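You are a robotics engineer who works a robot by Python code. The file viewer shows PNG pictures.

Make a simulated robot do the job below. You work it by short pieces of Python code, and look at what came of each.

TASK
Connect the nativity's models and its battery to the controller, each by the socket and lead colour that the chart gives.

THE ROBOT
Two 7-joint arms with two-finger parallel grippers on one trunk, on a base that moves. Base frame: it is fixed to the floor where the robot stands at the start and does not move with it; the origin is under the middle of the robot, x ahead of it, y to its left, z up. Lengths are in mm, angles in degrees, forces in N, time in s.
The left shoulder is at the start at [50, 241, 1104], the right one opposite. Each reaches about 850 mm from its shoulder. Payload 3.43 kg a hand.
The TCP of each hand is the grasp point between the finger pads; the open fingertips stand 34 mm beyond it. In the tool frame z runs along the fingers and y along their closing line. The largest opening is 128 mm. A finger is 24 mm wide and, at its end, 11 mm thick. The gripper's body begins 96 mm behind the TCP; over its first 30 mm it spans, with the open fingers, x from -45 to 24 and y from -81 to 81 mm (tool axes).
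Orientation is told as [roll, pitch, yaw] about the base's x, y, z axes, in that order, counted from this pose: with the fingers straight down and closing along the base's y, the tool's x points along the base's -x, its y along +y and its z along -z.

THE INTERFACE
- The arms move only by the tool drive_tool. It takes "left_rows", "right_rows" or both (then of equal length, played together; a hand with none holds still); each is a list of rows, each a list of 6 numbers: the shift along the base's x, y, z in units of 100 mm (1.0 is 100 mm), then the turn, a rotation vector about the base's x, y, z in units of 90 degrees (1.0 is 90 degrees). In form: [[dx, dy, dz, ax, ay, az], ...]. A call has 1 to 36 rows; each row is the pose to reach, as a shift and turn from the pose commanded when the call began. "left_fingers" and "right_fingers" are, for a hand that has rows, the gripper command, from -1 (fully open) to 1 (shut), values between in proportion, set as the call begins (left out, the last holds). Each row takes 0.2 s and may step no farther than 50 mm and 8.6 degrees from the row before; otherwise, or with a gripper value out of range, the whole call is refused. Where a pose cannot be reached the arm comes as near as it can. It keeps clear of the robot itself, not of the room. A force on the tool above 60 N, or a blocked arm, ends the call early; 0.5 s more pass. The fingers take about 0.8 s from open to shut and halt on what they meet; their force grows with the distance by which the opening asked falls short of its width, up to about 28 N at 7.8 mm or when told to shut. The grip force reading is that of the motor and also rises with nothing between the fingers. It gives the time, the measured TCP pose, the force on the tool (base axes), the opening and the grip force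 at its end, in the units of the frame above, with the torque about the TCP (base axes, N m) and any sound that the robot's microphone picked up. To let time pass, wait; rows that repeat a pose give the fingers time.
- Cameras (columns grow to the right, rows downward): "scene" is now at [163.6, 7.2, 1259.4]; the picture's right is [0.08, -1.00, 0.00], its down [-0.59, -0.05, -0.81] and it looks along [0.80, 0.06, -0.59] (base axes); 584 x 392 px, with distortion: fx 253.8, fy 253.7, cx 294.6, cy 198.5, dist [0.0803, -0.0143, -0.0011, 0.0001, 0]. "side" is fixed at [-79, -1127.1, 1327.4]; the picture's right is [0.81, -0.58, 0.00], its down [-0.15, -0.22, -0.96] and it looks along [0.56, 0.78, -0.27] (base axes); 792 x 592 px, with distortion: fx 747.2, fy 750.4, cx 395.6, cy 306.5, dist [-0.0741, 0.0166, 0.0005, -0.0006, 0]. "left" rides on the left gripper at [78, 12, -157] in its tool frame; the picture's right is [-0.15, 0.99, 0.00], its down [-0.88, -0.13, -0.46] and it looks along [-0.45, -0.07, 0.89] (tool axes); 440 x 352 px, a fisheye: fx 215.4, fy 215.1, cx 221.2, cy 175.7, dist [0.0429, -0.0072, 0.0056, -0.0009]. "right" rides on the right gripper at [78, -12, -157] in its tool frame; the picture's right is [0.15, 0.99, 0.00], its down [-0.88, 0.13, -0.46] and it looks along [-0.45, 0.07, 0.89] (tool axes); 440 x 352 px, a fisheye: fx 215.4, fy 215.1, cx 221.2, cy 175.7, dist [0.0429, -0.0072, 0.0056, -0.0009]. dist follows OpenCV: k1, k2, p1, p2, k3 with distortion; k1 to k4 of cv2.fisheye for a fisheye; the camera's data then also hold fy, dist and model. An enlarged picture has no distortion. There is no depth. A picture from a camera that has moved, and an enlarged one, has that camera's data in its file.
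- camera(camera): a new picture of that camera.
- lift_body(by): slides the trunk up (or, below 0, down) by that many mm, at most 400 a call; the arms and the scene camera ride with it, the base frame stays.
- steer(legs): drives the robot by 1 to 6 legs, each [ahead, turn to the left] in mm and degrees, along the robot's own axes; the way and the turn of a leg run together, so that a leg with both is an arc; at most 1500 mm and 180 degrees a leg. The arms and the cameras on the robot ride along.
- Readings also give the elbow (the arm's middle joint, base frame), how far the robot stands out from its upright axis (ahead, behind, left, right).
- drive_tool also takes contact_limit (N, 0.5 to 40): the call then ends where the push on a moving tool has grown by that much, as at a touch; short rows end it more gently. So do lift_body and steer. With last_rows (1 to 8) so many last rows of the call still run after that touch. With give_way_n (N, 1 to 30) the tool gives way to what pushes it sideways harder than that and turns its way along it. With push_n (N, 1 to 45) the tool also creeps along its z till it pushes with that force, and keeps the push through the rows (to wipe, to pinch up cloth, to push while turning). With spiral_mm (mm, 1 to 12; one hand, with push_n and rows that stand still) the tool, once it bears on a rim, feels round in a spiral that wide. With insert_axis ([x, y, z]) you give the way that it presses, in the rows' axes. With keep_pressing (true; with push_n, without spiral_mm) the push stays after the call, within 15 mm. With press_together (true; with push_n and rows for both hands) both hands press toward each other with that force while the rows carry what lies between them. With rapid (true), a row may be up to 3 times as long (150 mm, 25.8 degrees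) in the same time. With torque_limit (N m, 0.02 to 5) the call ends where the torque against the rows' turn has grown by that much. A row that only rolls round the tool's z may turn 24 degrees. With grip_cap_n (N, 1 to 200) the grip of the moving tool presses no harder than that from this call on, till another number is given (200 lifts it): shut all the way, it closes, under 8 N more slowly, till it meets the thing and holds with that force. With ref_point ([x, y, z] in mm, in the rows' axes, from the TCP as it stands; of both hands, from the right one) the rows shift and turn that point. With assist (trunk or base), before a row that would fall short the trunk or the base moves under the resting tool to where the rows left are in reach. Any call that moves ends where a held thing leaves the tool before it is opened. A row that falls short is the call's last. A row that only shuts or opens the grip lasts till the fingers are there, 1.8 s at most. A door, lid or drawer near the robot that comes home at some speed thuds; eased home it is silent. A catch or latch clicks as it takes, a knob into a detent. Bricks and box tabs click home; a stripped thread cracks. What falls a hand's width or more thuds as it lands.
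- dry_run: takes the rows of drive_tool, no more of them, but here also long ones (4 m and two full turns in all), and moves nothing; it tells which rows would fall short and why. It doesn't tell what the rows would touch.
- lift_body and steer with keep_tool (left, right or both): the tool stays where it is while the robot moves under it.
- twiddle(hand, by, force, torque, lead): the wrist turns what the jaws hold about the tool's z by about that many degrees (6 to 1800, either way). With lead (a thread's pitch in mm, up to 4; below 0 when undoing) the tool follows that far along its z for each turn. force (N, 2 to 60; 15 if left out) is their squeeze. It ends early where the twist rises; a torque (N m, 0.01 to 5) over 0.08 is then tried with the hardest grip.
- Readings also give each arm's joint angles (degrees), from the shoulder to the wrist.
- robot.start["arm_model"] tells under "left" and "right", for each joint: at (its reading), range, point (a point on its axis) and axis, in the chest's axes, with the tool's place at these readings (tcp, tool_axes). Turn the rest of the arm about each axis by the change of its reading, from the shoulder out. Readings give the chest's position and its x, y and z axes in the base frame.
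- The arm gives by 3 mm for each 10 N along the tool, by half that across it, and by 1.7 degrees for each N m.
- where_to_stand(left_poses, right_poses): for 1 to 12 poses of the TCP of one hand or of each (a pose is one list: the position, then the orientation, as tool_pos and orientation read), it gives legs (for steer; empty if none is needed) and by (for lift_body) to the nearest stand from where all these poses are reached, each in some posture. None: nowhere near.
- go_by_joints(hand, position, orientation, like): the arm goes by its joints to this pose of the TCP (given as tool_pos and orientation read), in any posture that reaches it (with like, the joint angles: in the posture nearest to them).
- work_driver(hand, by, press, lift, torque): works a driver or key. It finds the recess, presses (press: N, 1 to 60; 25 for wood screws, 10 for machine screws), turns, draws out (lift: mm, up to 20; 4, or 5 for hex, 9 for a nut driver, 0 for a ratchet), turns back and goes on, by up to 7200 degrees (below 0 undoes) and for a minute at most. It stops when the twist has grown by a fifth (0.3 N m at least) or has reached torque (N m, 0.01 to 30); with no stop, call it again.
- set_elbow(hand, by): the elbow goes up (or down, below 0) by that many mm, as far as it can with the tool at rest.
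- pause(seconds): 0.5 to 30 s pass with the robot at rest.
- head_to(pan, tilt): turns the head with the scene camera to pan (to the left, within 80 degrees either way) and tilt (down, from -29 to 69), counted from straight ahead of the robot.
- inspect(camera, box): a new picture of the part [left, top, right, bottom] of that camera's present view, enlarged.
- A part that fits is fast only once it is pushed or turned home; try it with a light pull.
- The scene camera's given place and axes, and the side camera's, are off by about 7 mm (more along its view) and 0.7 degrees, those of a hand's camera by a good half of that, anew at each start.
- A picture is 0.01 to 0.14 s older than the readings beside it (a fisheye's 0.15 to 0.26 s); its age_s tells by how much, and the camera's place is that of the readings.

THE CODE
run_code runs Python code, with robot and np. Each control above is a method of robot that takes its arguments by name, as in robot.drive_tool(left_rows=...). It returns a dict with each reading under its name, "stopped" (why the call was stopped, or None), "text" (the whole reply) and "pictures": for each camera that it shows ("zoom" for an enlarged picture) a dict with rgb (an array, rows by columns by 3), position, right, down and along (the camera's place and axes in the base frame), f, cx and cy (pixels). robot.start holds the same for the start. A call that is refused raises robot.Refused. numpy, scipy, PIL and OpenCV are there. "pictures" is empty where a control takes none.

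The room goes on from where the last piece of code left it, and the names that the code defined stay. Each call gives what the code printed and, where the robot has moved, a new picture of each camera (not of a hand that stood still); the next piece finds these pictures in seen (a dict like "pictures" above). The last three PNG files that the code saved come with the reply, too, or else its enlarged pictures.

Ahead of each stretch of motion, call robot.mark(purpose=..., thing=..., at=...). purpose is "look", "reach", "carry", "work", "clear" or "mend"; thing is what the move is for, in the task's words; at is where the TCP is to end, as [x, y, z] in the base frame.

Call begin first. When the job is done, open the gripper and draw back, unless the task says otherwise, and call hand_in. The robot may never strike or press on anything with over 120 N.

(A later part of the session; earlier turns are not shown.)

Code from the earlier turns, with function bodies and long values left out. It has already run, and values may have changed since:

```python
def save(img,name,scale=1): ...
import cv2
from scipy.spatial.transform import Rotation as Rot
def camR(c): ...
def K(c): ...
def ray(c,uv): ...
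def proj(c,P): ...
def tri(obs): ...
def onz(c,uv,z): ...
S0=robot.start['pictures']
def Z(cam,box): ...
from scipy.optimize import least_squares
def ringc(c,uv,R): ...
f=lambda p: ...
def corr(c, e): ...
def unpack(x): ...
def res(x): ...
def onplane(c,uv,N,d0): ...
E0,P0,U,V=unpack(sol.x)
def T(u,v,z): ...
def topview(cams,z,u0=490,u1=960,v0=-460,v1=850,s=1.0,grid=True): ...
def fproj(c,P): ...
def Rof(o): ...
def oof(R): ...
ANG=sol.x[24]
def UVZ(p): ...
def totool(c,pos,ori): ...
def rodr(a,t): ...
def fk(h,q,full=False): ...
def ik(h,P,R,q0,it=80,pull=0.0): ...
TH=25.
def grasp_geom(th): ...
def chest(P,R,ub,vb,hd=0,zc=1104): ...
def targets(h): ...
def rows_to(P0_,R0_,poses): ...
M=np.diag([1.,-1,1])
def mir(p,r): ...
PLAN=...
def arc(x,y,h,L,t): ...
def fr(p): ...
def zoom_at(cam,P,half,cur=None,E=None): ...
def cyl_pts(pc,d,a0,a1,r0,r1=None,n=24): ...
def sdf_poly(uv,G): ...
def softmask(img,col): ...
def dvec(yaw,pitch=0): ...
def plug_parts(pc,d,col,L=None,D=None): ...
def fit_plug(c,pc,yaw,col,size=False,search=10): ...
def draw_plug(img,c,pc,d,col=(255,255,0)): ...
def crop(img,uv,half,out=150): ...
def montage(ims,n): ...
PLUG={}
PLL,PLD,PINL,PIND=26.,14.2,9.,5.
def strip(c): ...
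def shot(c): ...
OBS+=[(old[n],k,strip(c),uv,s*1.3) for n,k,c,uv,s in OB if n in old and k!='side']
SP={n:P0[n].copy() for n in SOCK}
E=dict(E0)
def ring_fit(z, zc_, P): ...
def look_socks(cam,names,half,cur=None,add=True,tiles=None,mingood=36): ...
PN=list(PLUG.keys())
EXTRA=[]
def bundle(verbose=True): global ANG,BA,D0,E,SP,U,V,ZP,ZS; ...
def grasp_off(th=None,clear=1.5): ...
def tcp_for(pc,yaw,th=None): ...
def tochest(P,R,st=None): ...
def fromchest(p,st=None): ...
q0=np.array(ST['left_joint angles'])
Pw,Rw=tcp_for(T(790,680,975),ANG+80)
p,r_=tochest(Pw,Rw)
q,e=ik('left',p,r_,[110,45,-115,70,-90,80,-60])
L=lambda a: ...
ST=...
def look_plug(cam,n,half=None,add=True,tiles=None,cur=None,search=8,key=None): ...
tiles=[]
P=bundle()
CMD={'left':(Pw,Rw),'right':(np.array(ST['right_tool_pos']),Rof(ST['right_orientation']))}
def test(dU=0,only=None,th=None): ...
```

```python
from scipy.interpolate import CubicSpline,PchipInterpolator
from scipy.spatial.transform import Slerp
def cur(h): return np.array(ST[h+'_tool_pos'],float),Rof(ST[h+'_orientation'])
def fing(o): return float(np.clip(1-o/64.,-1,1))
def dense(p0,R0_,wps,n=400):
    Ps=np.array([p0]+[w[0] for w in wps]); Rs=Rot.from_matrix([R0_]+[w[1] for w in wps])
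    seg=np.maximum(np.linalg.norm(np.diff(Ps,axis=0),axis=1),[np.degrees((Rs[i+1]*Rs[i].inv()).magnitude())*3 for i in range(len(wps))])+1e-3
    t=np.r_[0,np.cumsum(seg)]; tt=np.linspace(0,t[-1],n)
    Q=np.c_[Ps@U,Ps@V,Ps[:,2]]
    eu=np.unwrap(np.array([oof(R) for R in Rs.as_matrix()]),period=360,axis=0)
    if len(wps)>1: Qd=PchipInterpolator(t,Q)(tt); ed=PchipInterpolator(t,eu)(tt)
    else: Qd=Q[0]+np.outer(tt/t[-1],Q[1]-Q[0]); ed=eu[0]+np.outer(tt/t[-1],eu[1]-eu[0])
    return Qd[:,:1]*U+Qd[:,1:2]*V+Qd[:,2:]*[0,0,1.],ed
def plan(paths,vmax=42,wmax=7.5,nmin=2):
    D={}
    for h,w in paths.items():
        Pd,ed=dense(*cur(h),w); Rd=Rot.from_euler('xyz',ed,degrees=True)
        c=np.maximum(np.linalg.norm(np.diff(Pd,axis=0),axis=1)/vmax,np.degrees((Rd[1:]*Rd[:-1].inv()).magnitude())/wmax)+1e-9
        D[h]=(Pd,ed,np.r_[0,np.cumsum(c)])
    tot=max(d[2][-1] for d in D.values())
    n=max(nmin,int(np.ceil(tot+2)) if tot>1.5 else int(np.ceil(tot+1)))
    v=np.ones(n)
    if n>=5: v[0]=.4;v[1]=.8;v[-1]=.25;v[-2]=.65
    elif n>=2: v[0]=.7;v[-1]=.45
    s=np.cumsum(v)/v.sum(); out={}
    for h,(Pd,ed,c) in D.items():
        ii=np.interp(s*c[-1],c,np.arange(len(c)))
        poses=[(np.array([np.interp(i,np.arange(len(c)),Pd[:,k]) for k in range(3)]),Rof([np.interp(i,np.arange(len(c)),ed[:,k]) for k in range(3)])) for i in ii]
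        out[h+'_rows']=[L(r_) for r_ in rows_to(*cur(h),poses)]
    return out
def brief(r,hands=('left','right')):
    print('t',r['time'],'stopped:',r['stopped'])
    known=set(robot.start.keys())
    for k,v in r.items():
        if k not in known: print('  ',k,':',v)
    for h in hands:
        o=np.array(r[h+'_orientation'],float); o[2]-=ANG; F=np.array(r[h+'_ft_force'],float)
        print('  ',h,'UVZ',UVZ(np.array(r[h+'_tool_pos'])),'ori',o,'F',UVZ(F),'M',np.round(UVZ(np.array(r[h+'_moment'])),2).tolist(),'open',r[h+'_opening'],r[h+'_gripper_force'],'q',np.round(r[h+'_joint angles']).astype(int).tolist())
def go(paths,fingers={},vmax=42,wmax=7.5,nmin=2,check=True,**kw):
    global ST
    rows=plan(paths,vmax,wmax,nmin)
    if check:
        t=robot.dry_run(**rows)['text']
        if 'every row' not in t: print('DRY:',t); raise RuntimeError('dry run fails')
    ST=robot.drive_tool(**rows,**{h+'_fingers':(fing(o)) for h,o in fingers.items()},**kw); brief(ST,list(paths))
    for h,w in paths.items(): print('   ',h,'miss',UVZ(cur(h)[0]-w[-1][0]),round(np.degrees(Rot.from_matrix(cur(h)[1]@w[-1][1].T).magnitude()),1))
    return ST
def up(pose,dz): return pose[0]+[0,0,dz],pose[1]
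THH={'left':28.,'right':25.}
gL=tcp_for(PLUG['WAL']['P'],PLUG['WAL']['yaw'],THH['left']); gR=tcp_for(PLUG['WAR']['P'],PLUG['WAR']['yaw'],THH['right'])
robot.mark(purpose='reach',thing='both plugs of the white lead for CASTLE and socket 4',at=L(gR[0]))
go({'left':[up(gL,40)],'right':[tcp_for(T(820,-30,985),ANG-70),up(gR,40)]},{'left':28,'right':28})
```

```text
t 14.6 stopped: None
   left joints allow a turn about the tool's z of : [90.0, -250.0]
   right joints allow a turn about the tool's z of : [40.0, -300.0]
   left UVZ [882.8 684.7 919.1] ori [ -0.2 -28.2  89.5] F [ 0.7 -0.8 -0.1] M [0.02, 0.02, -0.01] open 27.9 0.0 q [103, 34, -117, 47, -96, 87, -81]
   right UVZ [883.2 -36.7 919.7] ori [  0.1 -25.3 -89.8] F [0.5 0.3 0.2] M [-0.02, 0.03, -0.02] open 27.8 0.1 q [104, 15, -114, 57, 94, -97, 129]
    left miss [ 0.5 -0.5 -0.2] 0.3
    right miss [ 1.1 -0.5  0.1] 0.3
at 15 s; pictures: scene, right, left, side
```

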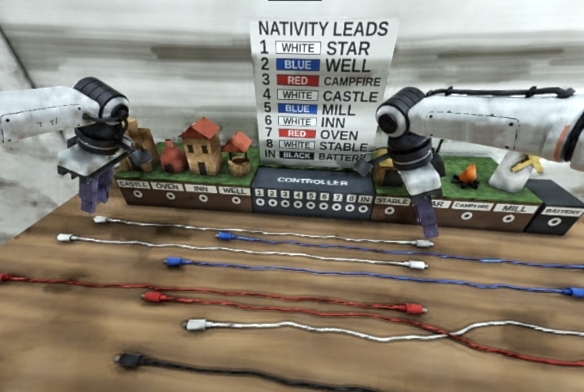

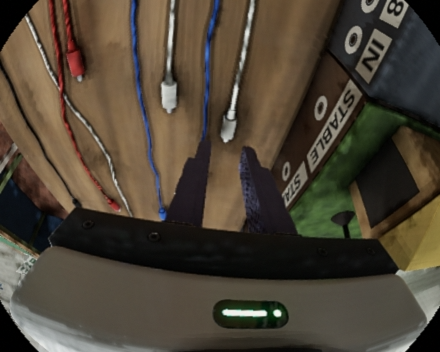

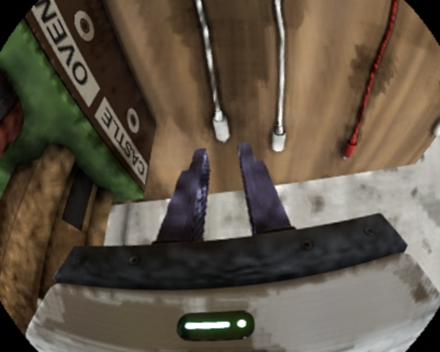

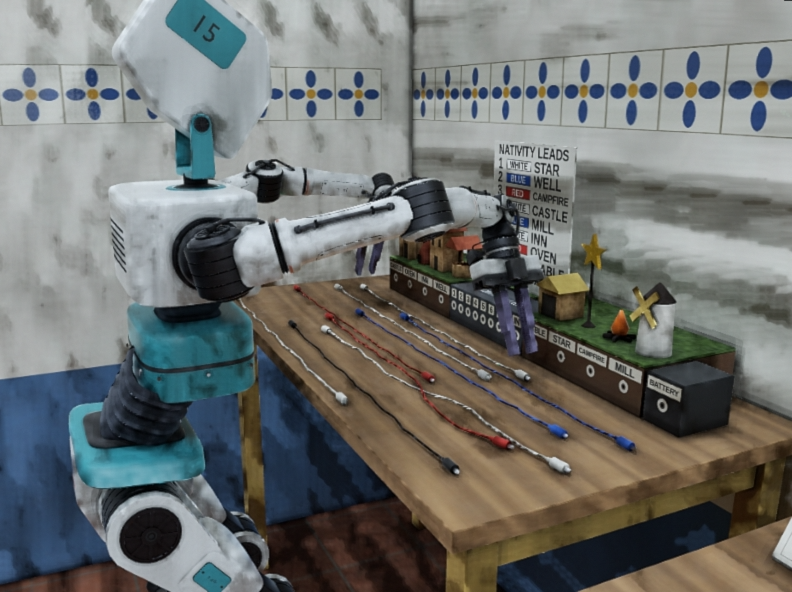

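```python
tiles=[]
for n in ('WAL','WBL'): look_plug('left',n,tiles=tiles)
for n in ('WAR','WBR','RAR'): look_plug('right',n,tiles=tiles)
look_socks('left',['castle','oven'],36); look_socks('right',['IN','stable','star'],36); look_socks('scene',['8','mill'],34)
P=bundle()
for n in PN: PLUG[n]['P']=P[n]
ZT=ZP-7.1
def draw_fingers(img,c,h,st=None,col=(0,255,255),pose=None,op=None):
    st=st or ST; p,R=pose or (np.array(st[h+'_tool_pos']),Rof(st[h+'_orientation'])); o=(op or st[h+'_opening'])/2
    for s in (1,-1):
        B=np.array([[x,s*y,z] for x in(-12,12) for y in(o,o+11) for z in(34,4)])
        uv=proj(c,p+B@R.T)
        for i in range(8):
            for j in range(i):
                if bin(i^j).count('1')==1: cv2.line(img,tuple(np.round(uv[i]*16).astype(int)),tuple(np.round(uv[j]*16).astype(int)),col,1,cv2.LINE_AA,4)
def gam(im,g=.6): return (255*(im/255.)**g).astype(np.uint8)
ims=[]
for cam,h,half in (('left','left',50),('right','right',50),('side','right',50),('scene','right',45)):
    p,R=cur(h); z=zoom_at(cam,p+R[:,2]*25,half,seen,E); zc_=corr(z,E[cam]); im=gam(z['rgb']); ppm=zc_['f']/((p-zc_['position'])@zc_['along'])
    raw_=crop(im,proj(zc_,p+R[:,2]*22),40*ppm,400); draw_fingers(im,zc_,h); ims+=[raw_,crop(im,proj(zc_,p+R[:,2]*22),40*ppm,400)]
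save(montage(ims,4),'f.png'); save(montage(tiles,5),'m.png')
```

```text
left WAL [882.1 699.2 849.3] d [-0.4 -3.   0. ] yaw 89.8 err 0.37
left WBL [818.7 730.3 849.3] d [ 0.4 -2.9  0. ] yaw 90.6 err 0.47
right WAR [886.  -49.8 849.3] d [3.8 2.1 0. ] yaw -89.7 err 0.48
right WBR [822.2 -19.3 849.3] d [4.2 1.5 0. ] yaw -89.8 err 0.45
right RAR [726.4  15.8 849.3] d [8.  1.4 0. ] yaw -89.9 err 0.91
left castle dV,dZ [-1.2 -1.5] r 10.47 48 74 True
left oven dV,dZ [-1.  -1.8] r 10.48 48 83 True
right IN dV,dZ [1.6 4.7] r 10.01 48 104 True
right stable dV,dZ [4.4 5.1] r 9.96 48 95 True
right star dV,dZ [8.5 5.4] r 9.95 45 88 True
scene 8 dV,dZ [ 0.3 -0.1] r 10.48 48 137 True
scene mill dV,dZ [ 0.6 -0.1] r 10.5 48 130 True
rms 0.61 ang,d0,zs,zp [-10.17, 952.58, 880.58, 847.91] sd [0.06, 0.59, 1.75, 1.78] sdV 0.77
scene [0.27, -3.64, -3.88, -0.5, -0.56, 0.11] [0.68, 1.78, 0.74, 0.08, 0.06, 0.05]
side [-0.24, 2.51, -6.3, -0.35, 0.25, 0.3] [1.57, 1.96, 1.93, 0.03, 0.05, 0.06]
left [-1.02, 0.27, 3.88, 0.13, 0.09, 0.16] [0.57, 1.24, 1.16, 0.07, 0.06, 0.06]
right [-3.27, 4.35, 2.31, -0.16, 0.16, -0.03] [0.68, 1.37, 1.17, 0.1, 0.08, 0.07]
{'castle': np.float64(645.3), 'oven': np.float64(560.3), 'inn': np.float64(475.3), 'well': np.float64(390.3), '1': np.float64(328.3), '2': np.float64(296.3), '3': np.float64(264.3), '4': np.float64(232.3), '5': np.float64(200.3), '6': np.float64(168.3), '7': np.float64(136.3), '8': np.float64(104.2), 'IN': np.float64(72.3), 'stable': np.float64(10.1), 'star': np.float64(-74.8), 'camp': np.float64(-159.8), 'mill': np.float64(-244.9), 'batt': np.float64(-333.9)}
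at 15 s; pictures: f.png, m.png
```

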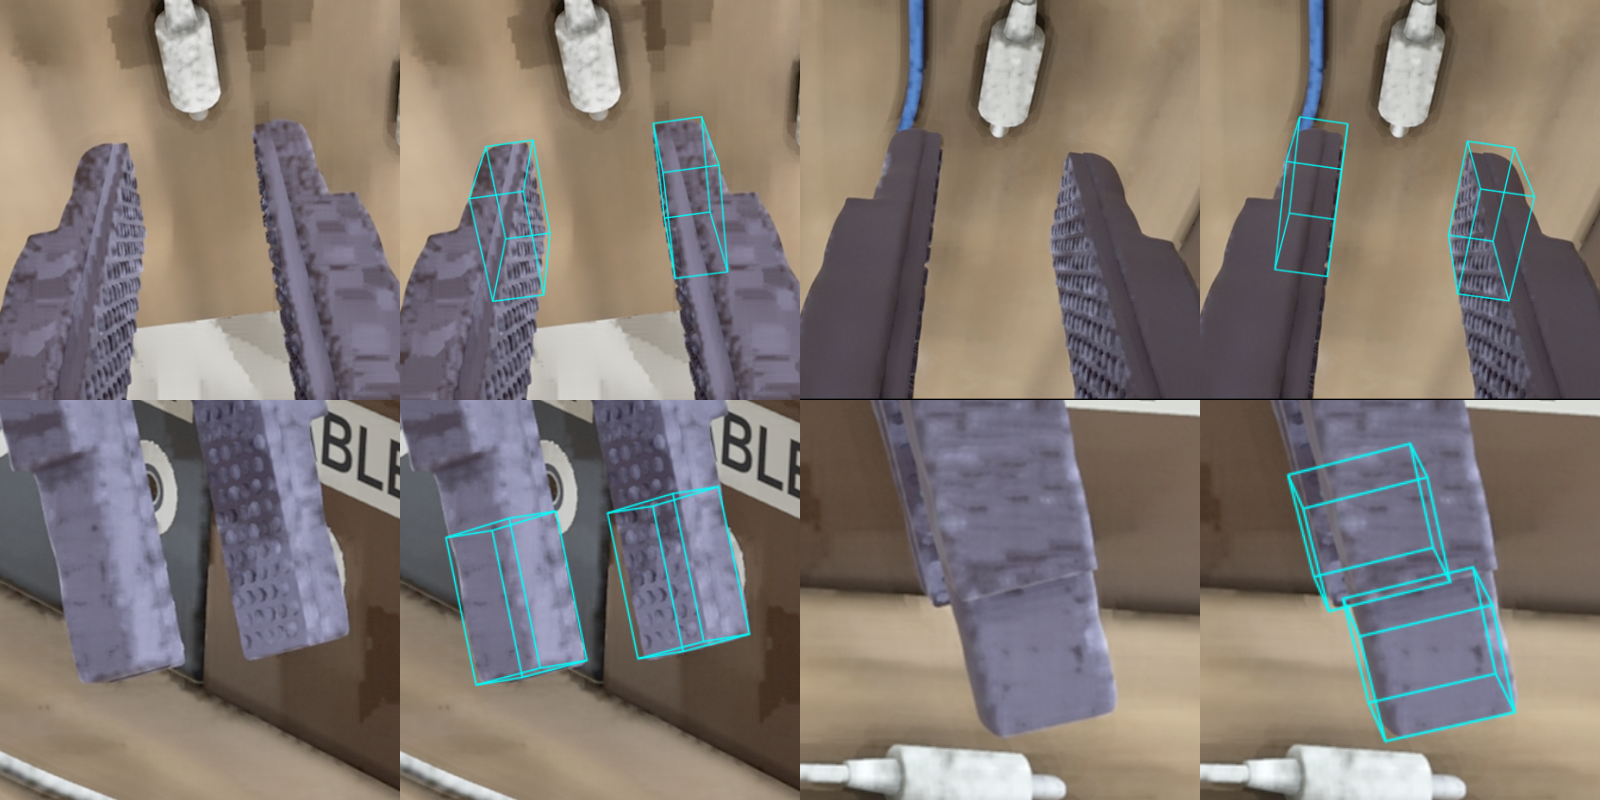

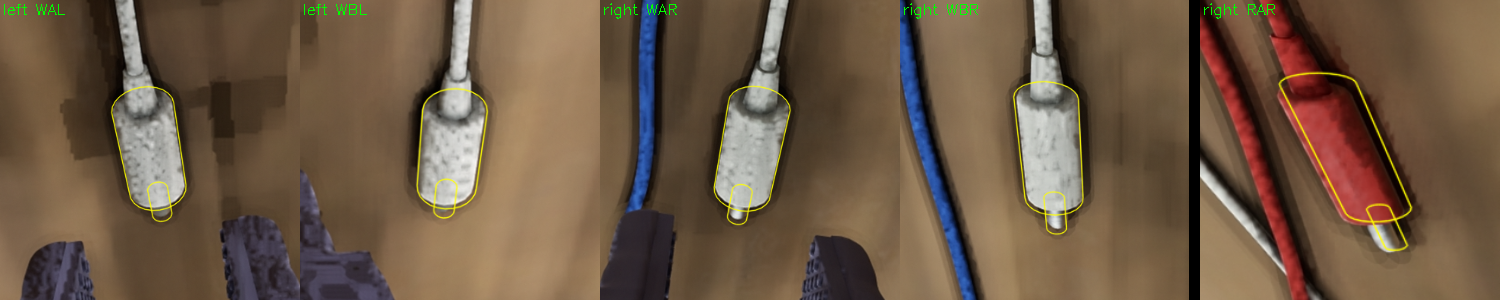

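```python
for h in ('left','right'):
    for c,s in ((S0[h],robot.start),(seen[h],ST)):
        t=totool(c,np.array(s[h+'_tool_pos']),s[h+'_orientation']); print(h,t['position'].round(2).tolist(),np.round(t['right'],4).tolist(),np.round(t['along'],4).tolist())
print(seen['left']['position'].tolist(),seen['left']['along'].tolist())
def softmask(img,col):
    f=cv2.GaussianBlur(img.astype(np.float32),(0,0),.7); r,g,b=f[...,0],f[...,1],f[...,2]; s=r+g+b+1
    if col=='W': return np.clip(((b/(r+1))-.68)/.16,0,1)*np.clip((s/3-55)/25,0,1)*np.clip((1.2-b/(g+1))/.1,0,1)
    if col=='B': return np.clip(((b-r)/s-.08)/.14,0,1)
    if col=='R': return np.clip(((r-g)/s-.25)/.12,0,1)
    if col=='K': return np.clip(((b/(r+1))-.70)/.2,0,1)*np.clip((130-s/3)/30,0,1)*np.clip((1.25-b/(g+1))/.1,0,1)
def fit_plug(c,pc,yaw,col,size=False,search=10):
    m=softmask(c['rgb'],col); H,W=m.shape
    ppm=c['f']/((pc-c['position'])@c['along'])
    yy,xx=np.mgrid[:H,:W]; G=np.c_[xx.ravel(),yy.ravel()].astype(float)
    sb=sdf_poly(proj(c,cyl_pts(pc,dvec(yaw),-PLL/2,PLL/2,PLD/2)),G).reshape(H,W)
    ker=(sb<0)*1.-((sb>0)&(sb<2*ppm))*.5
    ys,xs=np.nonzero(ker)
    if len(ys)<20: return None
    y0,y1,x0,x1=ys.min(),ys.max()+1,xs.min(),xs.max()+1; S=int(search*ppm)
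    mp=np.pad(m,S); cc=cv2.matchTemplate(mp[y0:y1+2*S,x0:x1+2*S].astype(np.float32),ker[y0:y1,x0:x1].astype(np.float32),cv2.TM_CCORR)
    iy,ix=np.unravel_index(cc.argmax(),cc.shape); pc=onz(c,proj(c,pc)+[ix-S,iy-S],pc[2])
    x=np.array([0,0,0.]); rng=np.random.default_rng(0)
    for w in (1.0,.4):
        sb=sdf_poly(proj(c,cyl_pts(pc+[x[0],x[1],0],dvec(yaw+x[2]),-PLL/2,PLL/2,PLD/2)),G)
        sel=np.nonzero((sb<(7 if w==1 else 3)*ppm)&(sb>-2.5*ppm))[0]
        if len(sel)>3000: sel=rng.choice(sel,3000,replace=False)
        Gs=G[sel]; ms=m.ravel()[sel]
        def rs(p):
            s=np.min([sdf_poly(proj(c,q),Gs) for q in plug_parts(pc+[p[0],p[1],0],dvec(yaw+p[2]),col)],0)
            return 1/(1+np.exp(np.clip(s/(w*ppm*.6),-30,30)))-ms
        o=least_squares(rs,x,x_scale=[1,1,3],loss='soft_l1',f_scale=.3,max_nfev=20); x=o.x
    P=pc+[x[0],x[1],0]
    return dict(P=P,yaw=yaw+x[2],err=float(np.sqrt(np.mean(o.fun**2))),uv=proj(c,P),ppm=ppm)
k=[i for i,o in enumerate(OBS) if o[0] in PN and o[1] in('left','right') and shot(o[2]) in (shot(seen['left']),shot(seen['right']))]
print(len(k)); OBS=[o for i,o in enumerate(OBS) if i not in k]
tiles=[]
for n in ('WAL','WBL'): look_plug('left',n,tiles=tiles)
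for n in ('WAR','WBR','RAR'): look_plug('right',n,tiles=tiles)
save(montage(tiles,5),'m.png')
ZF={}
for h in ('left','right'):
    p,R=cur(h); ZF[h]=zoom_at(h,p+R[:,2]*30+R[:,0]*8,36,seen,E)
save(np.hstack([cv2.resize(gam(ZF[h]['rgb'],.55),None,fx=2,fy=2,interpolation=cv2.INTER_CUBIC)[:600] for h in ZF]),'f.png'); print([ZF[h]['rgb'].shape for h in ZF])
```

```text
left [76.68, 9.93, -156.4] [-0.1468, 0.9892, 0.0008] [-0.4505, -0.0676, 0.8902]
left [77.94, 10.5, -156.09] [-0.1473, 0.9891, 0.0019] [-0.4498, -0.0686, 0.8906]
right [77.32, -9.87, -156.2] [0.1452, 0.9894, -0.0015] [-0.4509, 0.0676, 0.89]
right [76.28, -11.72, -155.42] [0.1486, 0.989, 0.0027] [-0.4497, 0.0652, 0.8908]
[953.2, 379.0, 1019.8] [0.2222, 0.7896, -0.5721]
5
left WAL [883.9 700.1 847.9] d [-0.3 -1.1  0. ] yaw 89.8 err 0.2
left WBL [820.3 731.  847.9] d [ 0.2 -1.4  0. ] yaw 90.4 err 0.22
right WAR [884.2 -54.1 847.9] d [0.2 0.3 0. ] yaw -89.9 err 0.22
right WBR [819.8 -23.1 847.9] d [0.2 0.1 0. ] yaw -90.2 err 0.18
right RAR [722.4  11.7 847.9] d [ 2.  -0.1  0. ] yaw -94.8 err 0.35
[(440, 440, 3), (440, 440, 3)]
at 15 s; pictures: m.png, f.png
```

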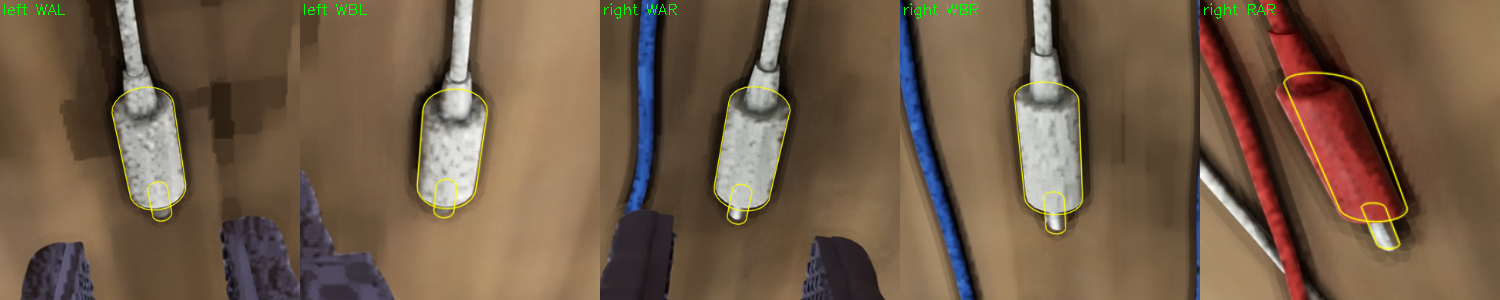

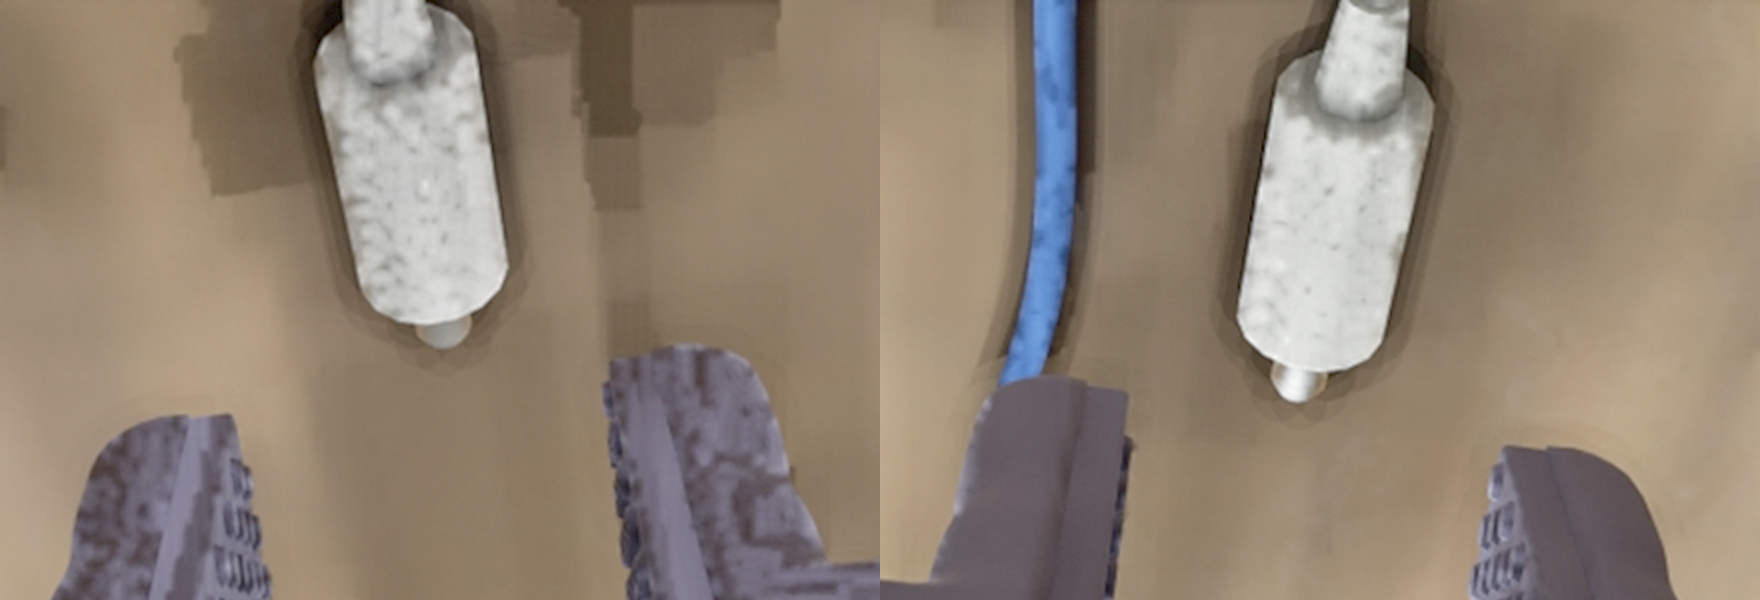

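```python
OBS=OBS[:-1]  # the red fit with the shadow
CT={'left':[],'right':[]}
def note_ct(h,c=None,s=None):
    c=c or seen[h]; s=s or ST; t=totool(c,np.array(s[h+'_tool_pos']),s[h+'_orientation']); CT[h].append((t['position'],camR(t)))
for h in CT: note_ct(h,S0[h],robot.start); note_ct(h)
def camtool(h,c):
    # nominal pose of the hand camera in the tool frame (both hands are mirror images), with the intrinsics of picture c
    ps=[p for p,R in CT[h]]+[M@p for p,R in CT['left' if h=='right' else 'right']]
    Rs=[R for p,R in CT[h]]+[np.diag([-1,1,1.])@R@M for p,R in CT['left' if h=='right' else 'right']]
    u_,s_,vt=np.linalg.svd(np.mean(Rs,0)); d=dict(c); d['position']=np.mean(ps,0); d['right'],d['down'],d['along']=u_@vt; return d
FC_={'left':[(232,415),(610,360)],'right':[(247,393),(624,447)]}
def fres(Ee,P,u,v,x):
    r=[]
    for h in FC_:
        c=corr(CTN[h],Ee[h]); uv=proj(c,np.array([[11.6,-14.6,33.3],[11.6,14.6,33.3]])); ob=(np.array(FC_[h])+.5)/2-.5
        r+=list((uv-ob).mean(0)/(c['f']/200)/[.25,.5])
    return np.array(r)
CTN={h:camtool(h,strip(ZF[h])) for h in ZF}
print('before',fres(E,0,0,0,0)); EXTRA[:]=[fres]
P=bundle(); print('after',fres(E,0,0,0,0))
for n in PN: PLUG[n]['P']=P[n]
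ZT=ZP-7.1
o=BA['o']; nm=len({(k,shot(c)) for n,k,c,uv,s in OBS if k!='side'}); print(np.round(o.x[-6*nm:].reshape(-1,6),2).tolist())
print(UVZ(PLUG['WAL']['P']),UVZ(PLUG['WAR']['P']),ZT)
```

```text
before [ 0.3 -1.6 -5.2 -3.7]
rms 0.6 ang,d0,zs,zp [-10.22, 951.8, 878.94, 846.29] sd [0.05, 0.51, 0.87, 0.87] sdV 0.77
scene [0.15, -1.83, -3.67, -0.51, -0.58, 0.08] [0.68, 1.13, 0.63, 0.08, 0.06, 0.05]
side [-1.68, 4.18, -6.38, -0.35, 0.21, 0.28] [1.48, 1.34, 1.83, 0.03, 0.05, 0.06]
left [-0.94, -0.76, 4.73, 0.12, 0.09, 0.1] [0.29, 0.53, 0.67, 0.07, 0.06, 0.06]
right [-4.39, 2.54, 3.59, -0.13, 0.14, -0.09] [0.39, 0.61, 0.7, 0.09, 0.08, 0.07]
{'castle': np.float64(646.2), 'oven': np.float64(561.1), 'inn': np.float64(476.0), 'well': np.float64(391.0), '1': np.float64(329.0), '2': np.float64(296.9), '3': np.float64(264.9), '4': np.float64(232.9), '5': np.float64(200.8), '6': np.float64(168.8), '7': np.float64(136.8), '8': np.float64(104.8), 'IN': np.float64(72.7), 'stable': np.float64(10.7), 'star': np.float64(-74.3), 'camp': np.float64(-159.3), 'mill': np.float64(-244.4), 'batt': np.float64(-333.4)}
after [ 0.   0.3 -0.9 -0.6]
[[-0.01, 0.1, -0.13, -0.0, -0.0, -0.01], [0.08, 0.14, -0.06, 0.02, -0.0, 0.0], [-0.17, 0.01, 0.01, -0.0, 0.04, 0.0], [-0.35, 0.22, -0.2, -0.01, 0.02, -0.02], [1.11, 0.04, 0.03, 0.0, -0.11, -0.0], [0.0, -0.07, 0.12, 0.0, -0.01, 0.01], [0.22, -1.66, 0.65, -0.04, -0.02, 0.04], [-0.02, 0.32, -0.23, 0.02, 0.0, -0.01], [0.12, 0.39, 0.05, 0.01, 0.0, -0.01], [0.01, -0.06, -0.01, -0.01, -0.0, 0.0]]
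[883.4 702.  846.3] [883.3 -53.9 846.3] 839.187740026952
at 15 s; pictures: none, as the robot has not moved
```

```python
def shut(hands,o=0):
    global ST
    ST=robot.drive_tool(**{h+'_rows':[[0,0,0,0,0,0]] for h in hands},**{h+'_fingers':fing(o) for h in hands}); brief(ST,hands); return ST
gL=tcp_for(PLUG['WAL']['P'],PLUG['WAL']['yaw'],THH['left']); gR=tcp_for(PLUG['WAR']['P'],PLUG['WAR']['yaw'],THH['right'])
r=go({'left':[gL],'right':[gR]},vmax=20,contact_limit=6)
if not r['stopped']: shut(['left','right'])
```

```text
t 16.7 stopped: None
   left joints allow a turn about the tool's z of : [90.0, -250.0]
   right joints allow a turn about the tool's z of : [40.0, -300.0]
   left UVZ [881.5 685.9 875. ] ori [ -0.2 -28.2  89.5] F [-0.6 -0.   0.2] M [-0.05, 0.01, 0.0] open 27.9 0.1 q [99, 34, -118, 47, -97, 83, -79]
   right UVZ [882.4 -38.  879.4] ori [  0.  -25.  -89.7] F [-0.4 -0.1  3.6] M [-0.02, 0.14, 0.0] open 27.8 0.1 q [100, 15, -114, 58, 92, -94, 131]
    left miss [-1.8  0.9 -1.3] 0.3
    right miss [-0.9  0.1  2.8] 0.1
t 17.5 stopped: None
   left_mean force : [-0.17, 0.21, -0.01]
   right_mean force : [-0.94, -0.17, 4.15]
   left joints allow a turn about the tool's z of : [90.0, -250.0]
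   right joints allow a turn about the tool's z of : [40.0, -300.0]
   left UVZ [881.  686.1 875.4] ori [ -0.4 -28.1  90. ] F [ 0.9 -0.9  0.2] M [0.03, -0.03, -0.01] open 12.8 27.7 q [98, 34, -117, 47, -97, 83, -79]
   right UVZ [881.  -37.5 878.3] ori [ -0.3 -25.  -89.7] F [-2.6  0.2  3.5] M [-0.03, 0.2, -0.04] open 12.4 28.3 q [100, 15, -114, 58, 92, -94, 131]
at 18 s; pictures: scene, right, left, side
```

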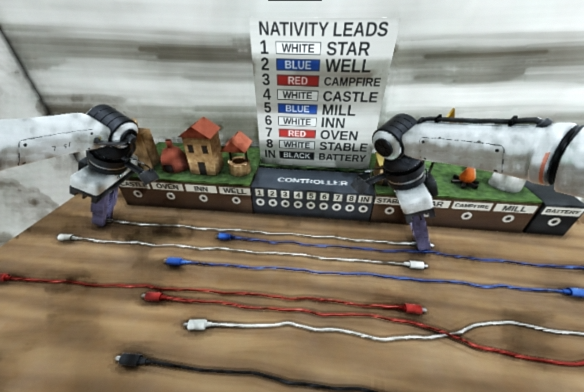

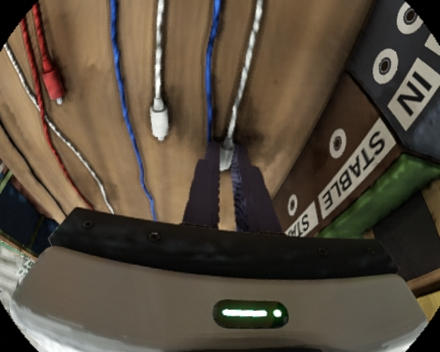

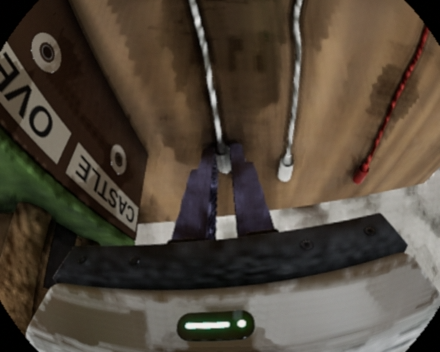

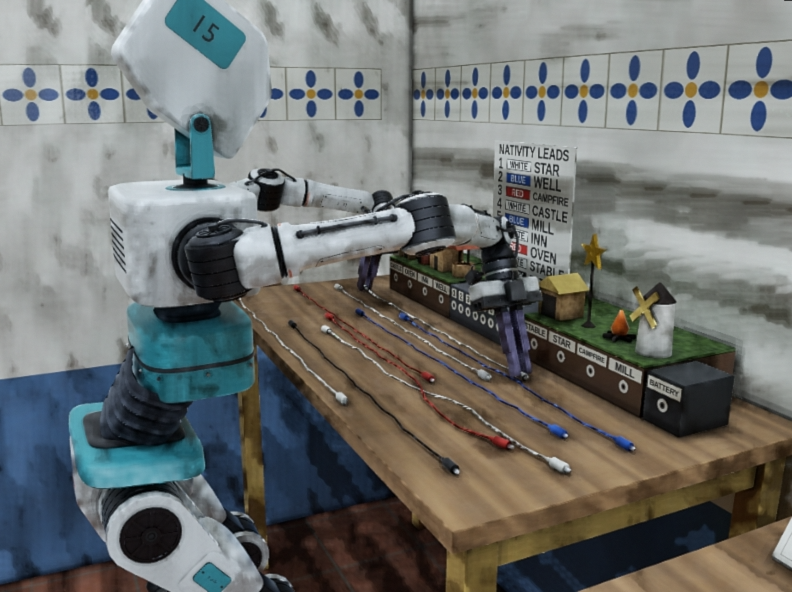

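```python
def views(lst,name='f.png',out=400,mm=40,n=4,g=.65):
    ims=[]
    for cam,Pt in lst:
        c=corr(seen[cam],E[cam]); dist=np.linalg.norm(Pt-c['position']); half=max(c['rgb'].shape[1]/12,1.5*mm*c['f']/dist)
        z=zoom_at(cam,Pt,half,seen,E); zc_=corr(z,E[cam]); ppm=zc_['f']/((Pt-zc_['position'])@zc_['along'])
        ims.append(crop(gam(z['rgb'],g),proj(zc_,Pt),mm*ppm,out))
    save(montage(ims,min(n,len(ims))),name)
def tip(h): p,R=cur(h); return p+R[:,2]*30
views([('right',tip('right')),('side',tip('right')),('scene',tip('right')),('left',tip('left')),('side',tip('left')),('scene',tip('left'))],n=3,out=480)
```

```text
at 18 s; pictures: f.png
```

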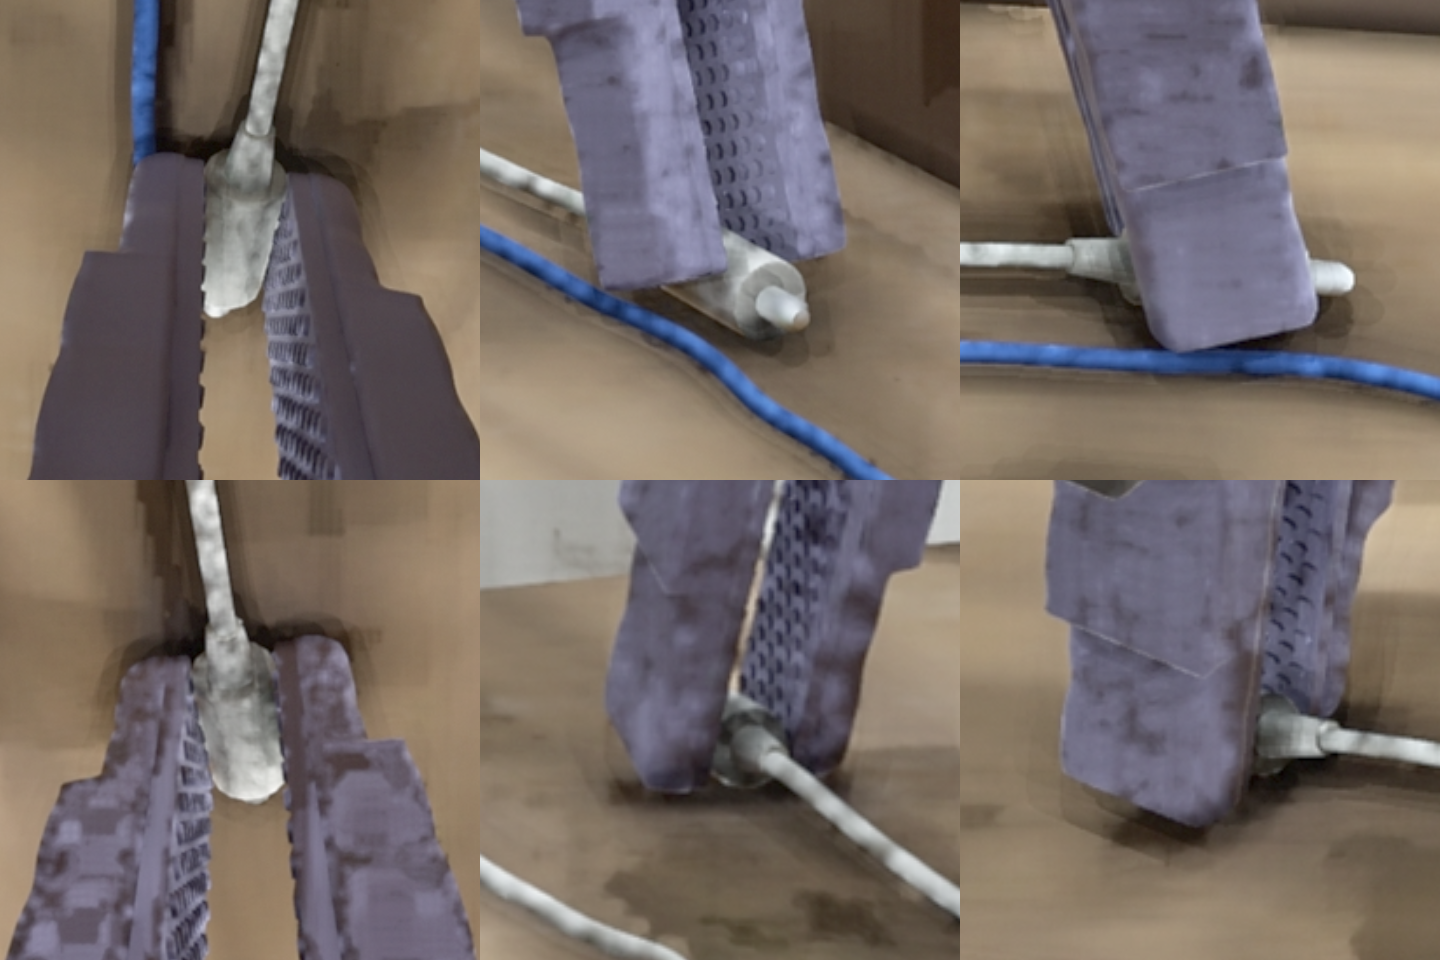

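```python
GR={}
GR['left']=(cur('left'),PLUG['WAL']['P'].copy())
robot.mark(purpose='mend',thing='right plug of the white lead, gripped too shallow',at=L(gR[0]))
ST=robot.drive_tool(right_rows=[[0,0,0,0,0,0],[0,0,0,0,0,0],[0,0,-.005,0,0,0],[0,0,-.008,0,0,0]],right_fingers=fing(20)); brief(ST,['right'])
if abs(ST['right_ft_force'][2])<2: shut(['right'])
```

```text
t 19.4 stopped: None
   right joints allow a turn about the tool's z of : [40.0, -300.0]
   right UVZ [881.9 -37.4 877.6] ori [ -0.5 -25.1 -89.6] F [ 0.1 -0.4  6. ] M [-0.05, 0.16, 0.05] open 20.0 0.3 q [100, 15, -114, 57, 92, -94, 131]
at 19 s; pictures: scene, right, side
```

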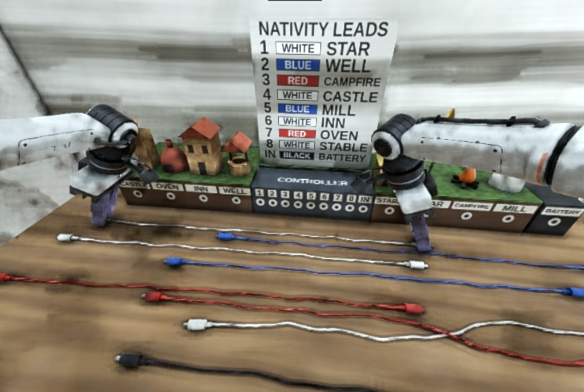

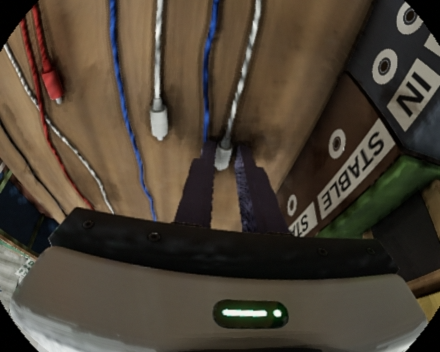

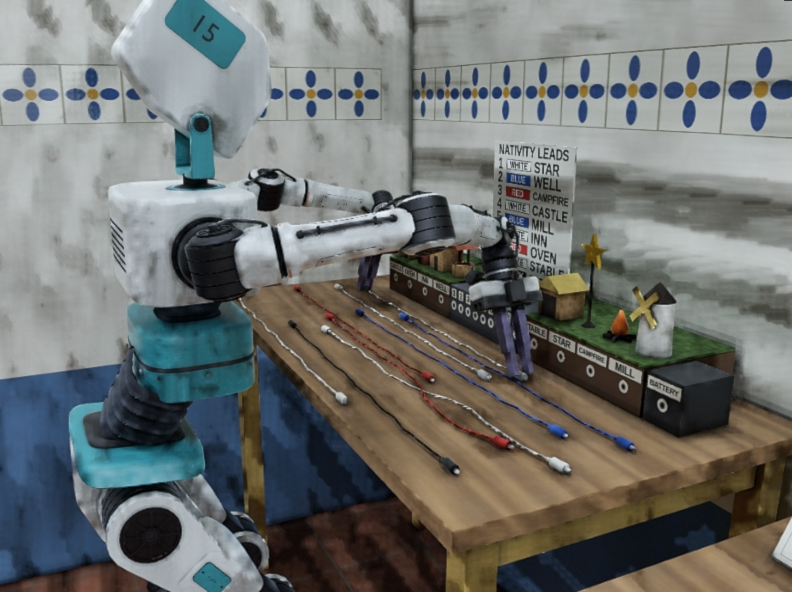

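```python
views([('right',tip('right')),('side',tip('right')),('scene',tip('right'))],n=3,out=520,mm=35)
print(ST['text'])
```

```text
time: 19.4
left_tool_pos: [988.8, 518.1, 876.2]
left_orientation: [-0.4, -28.2, 79.8]
left_ft_force: [0.2, -0.4, 0.0]
left_moment: [-0.03, 0.02, -0.01]
left_opening: 12.8
left_gripper_force: 27.7
left_joint angles: [98.6, 34.3, -117.4, 46.8, -97.3, 83.2, -78.6]
left_elbow: [679.4, 475.4, 1136.1]
right_tool_pos: [861.3, -193.3, 877.6]
right_orientation: [-0.5, -25.1, -99.8]
right_ft_force: [0.0, -0.4, 6.0]
right_moment: [-0.02, 0.17, 0.05]
right_opening: 20.0
right_gripper_force: 0.3
right_joint angles: [100.0, 14.8, -114.4, 57.0, 91.5, -94.2, 130.8]
right_elbow: [612.1, -224.3, 1147.0]
right joints allow a turn about the tool's z of: [40.0, -300.0]
trunk travel left (down, up): [-276.0, 125.0]
robot x, y, heading: [310.1, 125.4, -8.1]
stands out: [677.0, 280.0, 513.0, 376.0]
chest position: [311.4, 127.7, 1105.4]
chest axes: [[0.9894, -0.1455, 0.0006], [0.1455, 0.9894, -0.0002], [-0.0006, 0.0003, 1.0]]
head pan, tilt: [4.4, 36.4]
at 19 s; pictures: f.png
```

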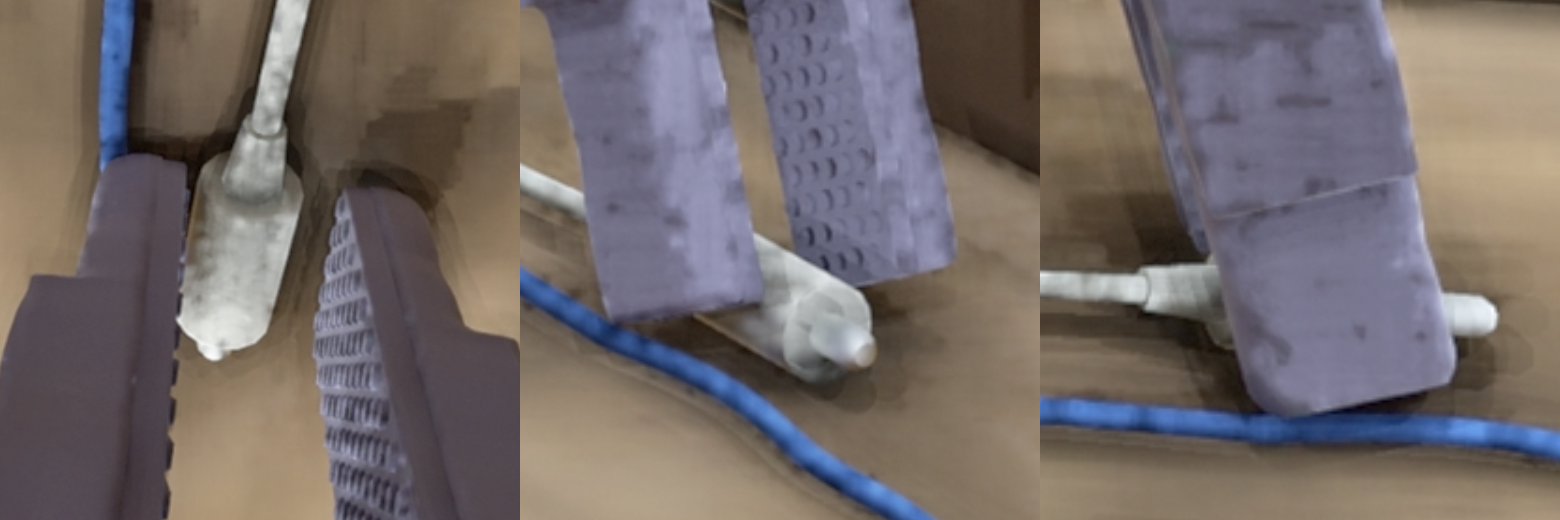

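```python
def rel(u=0,v=0,z=0): return L(T(u,v,z)/100)+[0,0,0]
ST=robot.drive_tool(right_rows=[rel(0,0,5),rel(3.2,0,5),rel(3.2,0,2),rel(3.2,0,0)]); brief(ST,['right'])
if abs(ST['right_ft_force'][2])<2: shut(['right'])
```

```text
t 20.5 stopped: None
   right joints allow a turn about the tool's z of : [40.0, -300.0]
   right UVZ [885.2 -35.5 876.5] ori [  0.  -24.6 -89.7] F [ 0.6 -0.4  1.2] M [0.02, -0.01, 0.0] open 19.8 0.1 q [100, 15, -114, 56, 91, -94, 130]
t 21.2 stopped: None
   left_mean force : [-0.17, 0.08, -0.25]
   right_mean force : [0.39, -0.18, 0.49]
   right joints allow a turn about the tool's z of : [40.0, -300.0]
   right UVZ [885.1 -35.4 876.5] ori [  0.  -24.6 -89.7] F [-0.3  0.7  0.3] M [-0.03, 0.04, 0.04] open 12.9 27.6 q [100, 15, -114, 56, 91, -94, 130]
at 21 s; pictures: scene, right, side
```

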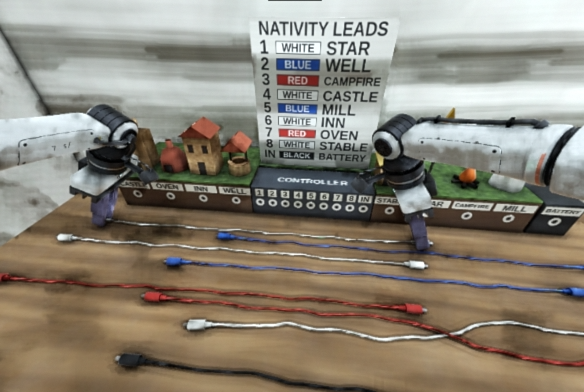

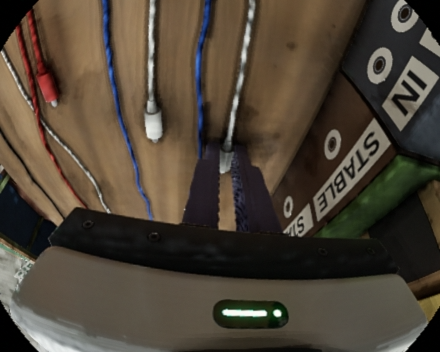

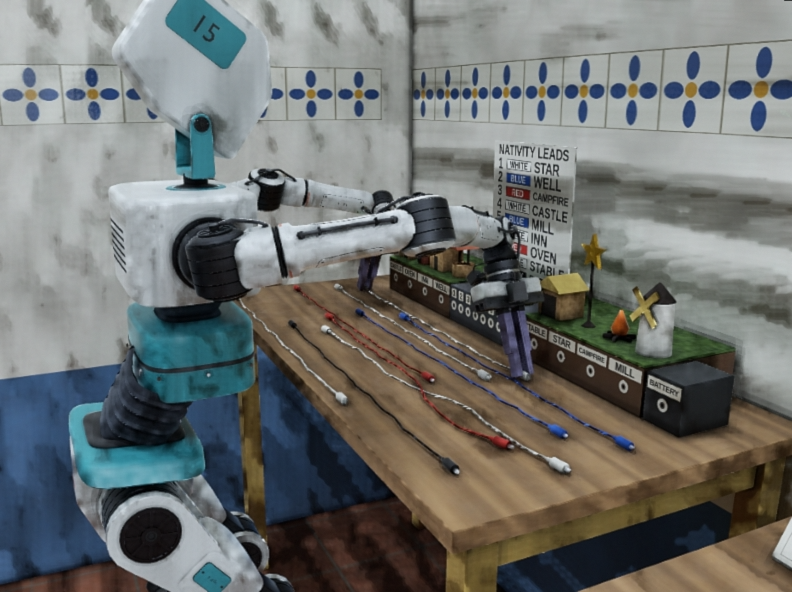

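```python
HOLD={}
def pose2(h):
    # hand pose: mean of the reading and of what the hand camera's place implies
    p,R=cur(h); c=seen[h]; ct=camtool(h,c); R2=camR(c).T@camR(ct); p2=np.array(c['position'])-R2@ct['position']
    return p,R,p2,R2
def measure_hold(h,n,tiles=None):
    p,R,p2,R2=pose2(h); yaw=oof(R)[2]; th=-oof(R)[1]; fc,ha=grasp_off(th)
    pc=p+dvec(yaw)*fc; pc[2]=ZP
    z=zoom_at(h,pc,36,seen,E); zc_=corr(z,E[h]); ft=fit_plug(zc_,pc,yaw,PLUG[n]['col'],search=5)
    lat=R2.T@(ft['P']-p2); ahead=(ft['P']-p2)@dvec(yaw)
    zt=(p[2]+p2[2])/2
    loc=R.T@(dvec(yaw)*ahead+[0,0,ZP-zt]); loc[1]=0; d=R.T@dvec(yaw); d[1]=0
    HOLD[h]=dict(n=n,loc=loc,d=d/np.linalg.norm(d),th=th)
    print(h,n,'ahead',round(ahead,1),'(plan',round(fc,1),') lateral',round(lat[1],1),'below',round(zt-ZP,1),'yaw err',round(ft['yaw']-yaw,1),'err',round(ft['err'],2),'cam-vs-reading',UVZ(p2-p))
    if tiles is not None:
        im=gam(z['rgb'],.7); draw_plug(im,zc_,ft['P'],dvec(ft['yaw'])); tiles.append(crop(im,ft['uv'],25*ft['ppm'],400))
    note_ct(h)
def at_socket(h,s,gap,dv=0,dz=0):
    # TCP pose with the plug body's front `gap` mm before the face
    H=HOLD[h]; R=Rof([0,-H['th'],ANG]); pc=SP[s]-U*(gap+PLL/2)+V*dv+[0,0,dz]
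    return pc-R@H['loc'],R
seen_left_keep=seen['left']
tiles=[]; measure_hold('left','WAL',tiles); measure_hold('right','WAR',tiles); save(montage(tiles,2),'m.png')
print(UVZ(at_socket('left','castle',20)[0]),UVZ(at_socket('right','4',20)[0]))
```

```text
left WAL ahead 19.8 (plan 17.1 ) lateral -0.6 below 30.2 yaw err -1.6 err 0.38 cam-vs-reading [-0.4 -0.5  1.1]
right WAR ahead 21.0 (plan 15.6 ) lateral 2.0 below 30.7 yaw err 4.3 err 0.43 cam-vs-reading [-0.4 -0.7  0.9]
[899.  646.2 909.1] [897.8 232.9 909.6]
at 21 s; pictures: m.png
```

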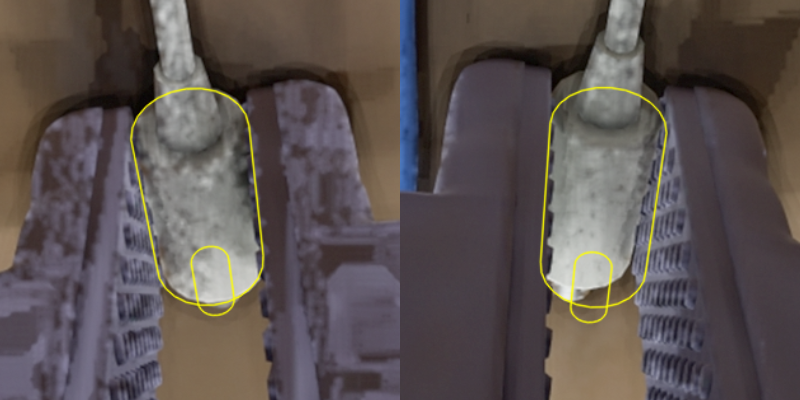

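```python
def set_hold(h,ahead,below):
    H=HOLD[h]; R=Rof([0,-H['th'],0]); H['loc']=R.T@np.array([ahead,0,-below])
HOLD['left']['th']=28.; HOLD['right']['th']=25.
set_hold('left',18.5,876.0-ZP); set_hold('right',18.,876.7-ZP)
def via(h,u,v,z,yaw): return T(u,v,z),Rof([0,-HOLD[h]['th'],ANG+yaw])
pL=at_socket('left','castle',19); pR=at_socket('right','4',19)
robot.mark(purpose='carry',thing='white lead to CASTLE and socket 4',at=L(pR[0]))
go({'left':[via('left',872,678,915,80),via('left',848,655,940,35),pL],'right':[via('right',875,-15,920,-85),via('right',835,140,950,-40),pR]},vmax=38)
```

```text
t 24.7 stopped: None
   left joints allow a turn about the tool's z of : [0.0, -340.0]
   right joints allow a turn about the tool's z of : [100.0, -240.0]
   left UVZ [902.6 645.8 909.4] ori [  0.  -27.7  -0.3] F [0.1 0.9 0.1] M [-0.03, -0.02, 0.05] open 12.8 27.9 q [106, 58, -112, 72, -85, 57, -168]
   right UVZ [902.6 231.4 908.1] ori [  0.2 -25.1  -0.6] F [-0.7 -0.2  0.2] M [0.01, -0.01, 0.05] open 12.9 27.7 q [101, -1, -104, 61, 83, -72, 68]
    left miss [ 1.3 -0.4  0.7] 0.4
    right miss [ 0.8 -1.5 -1.3] 0.5
at 25 s; pictures: scene, right, left, side
```

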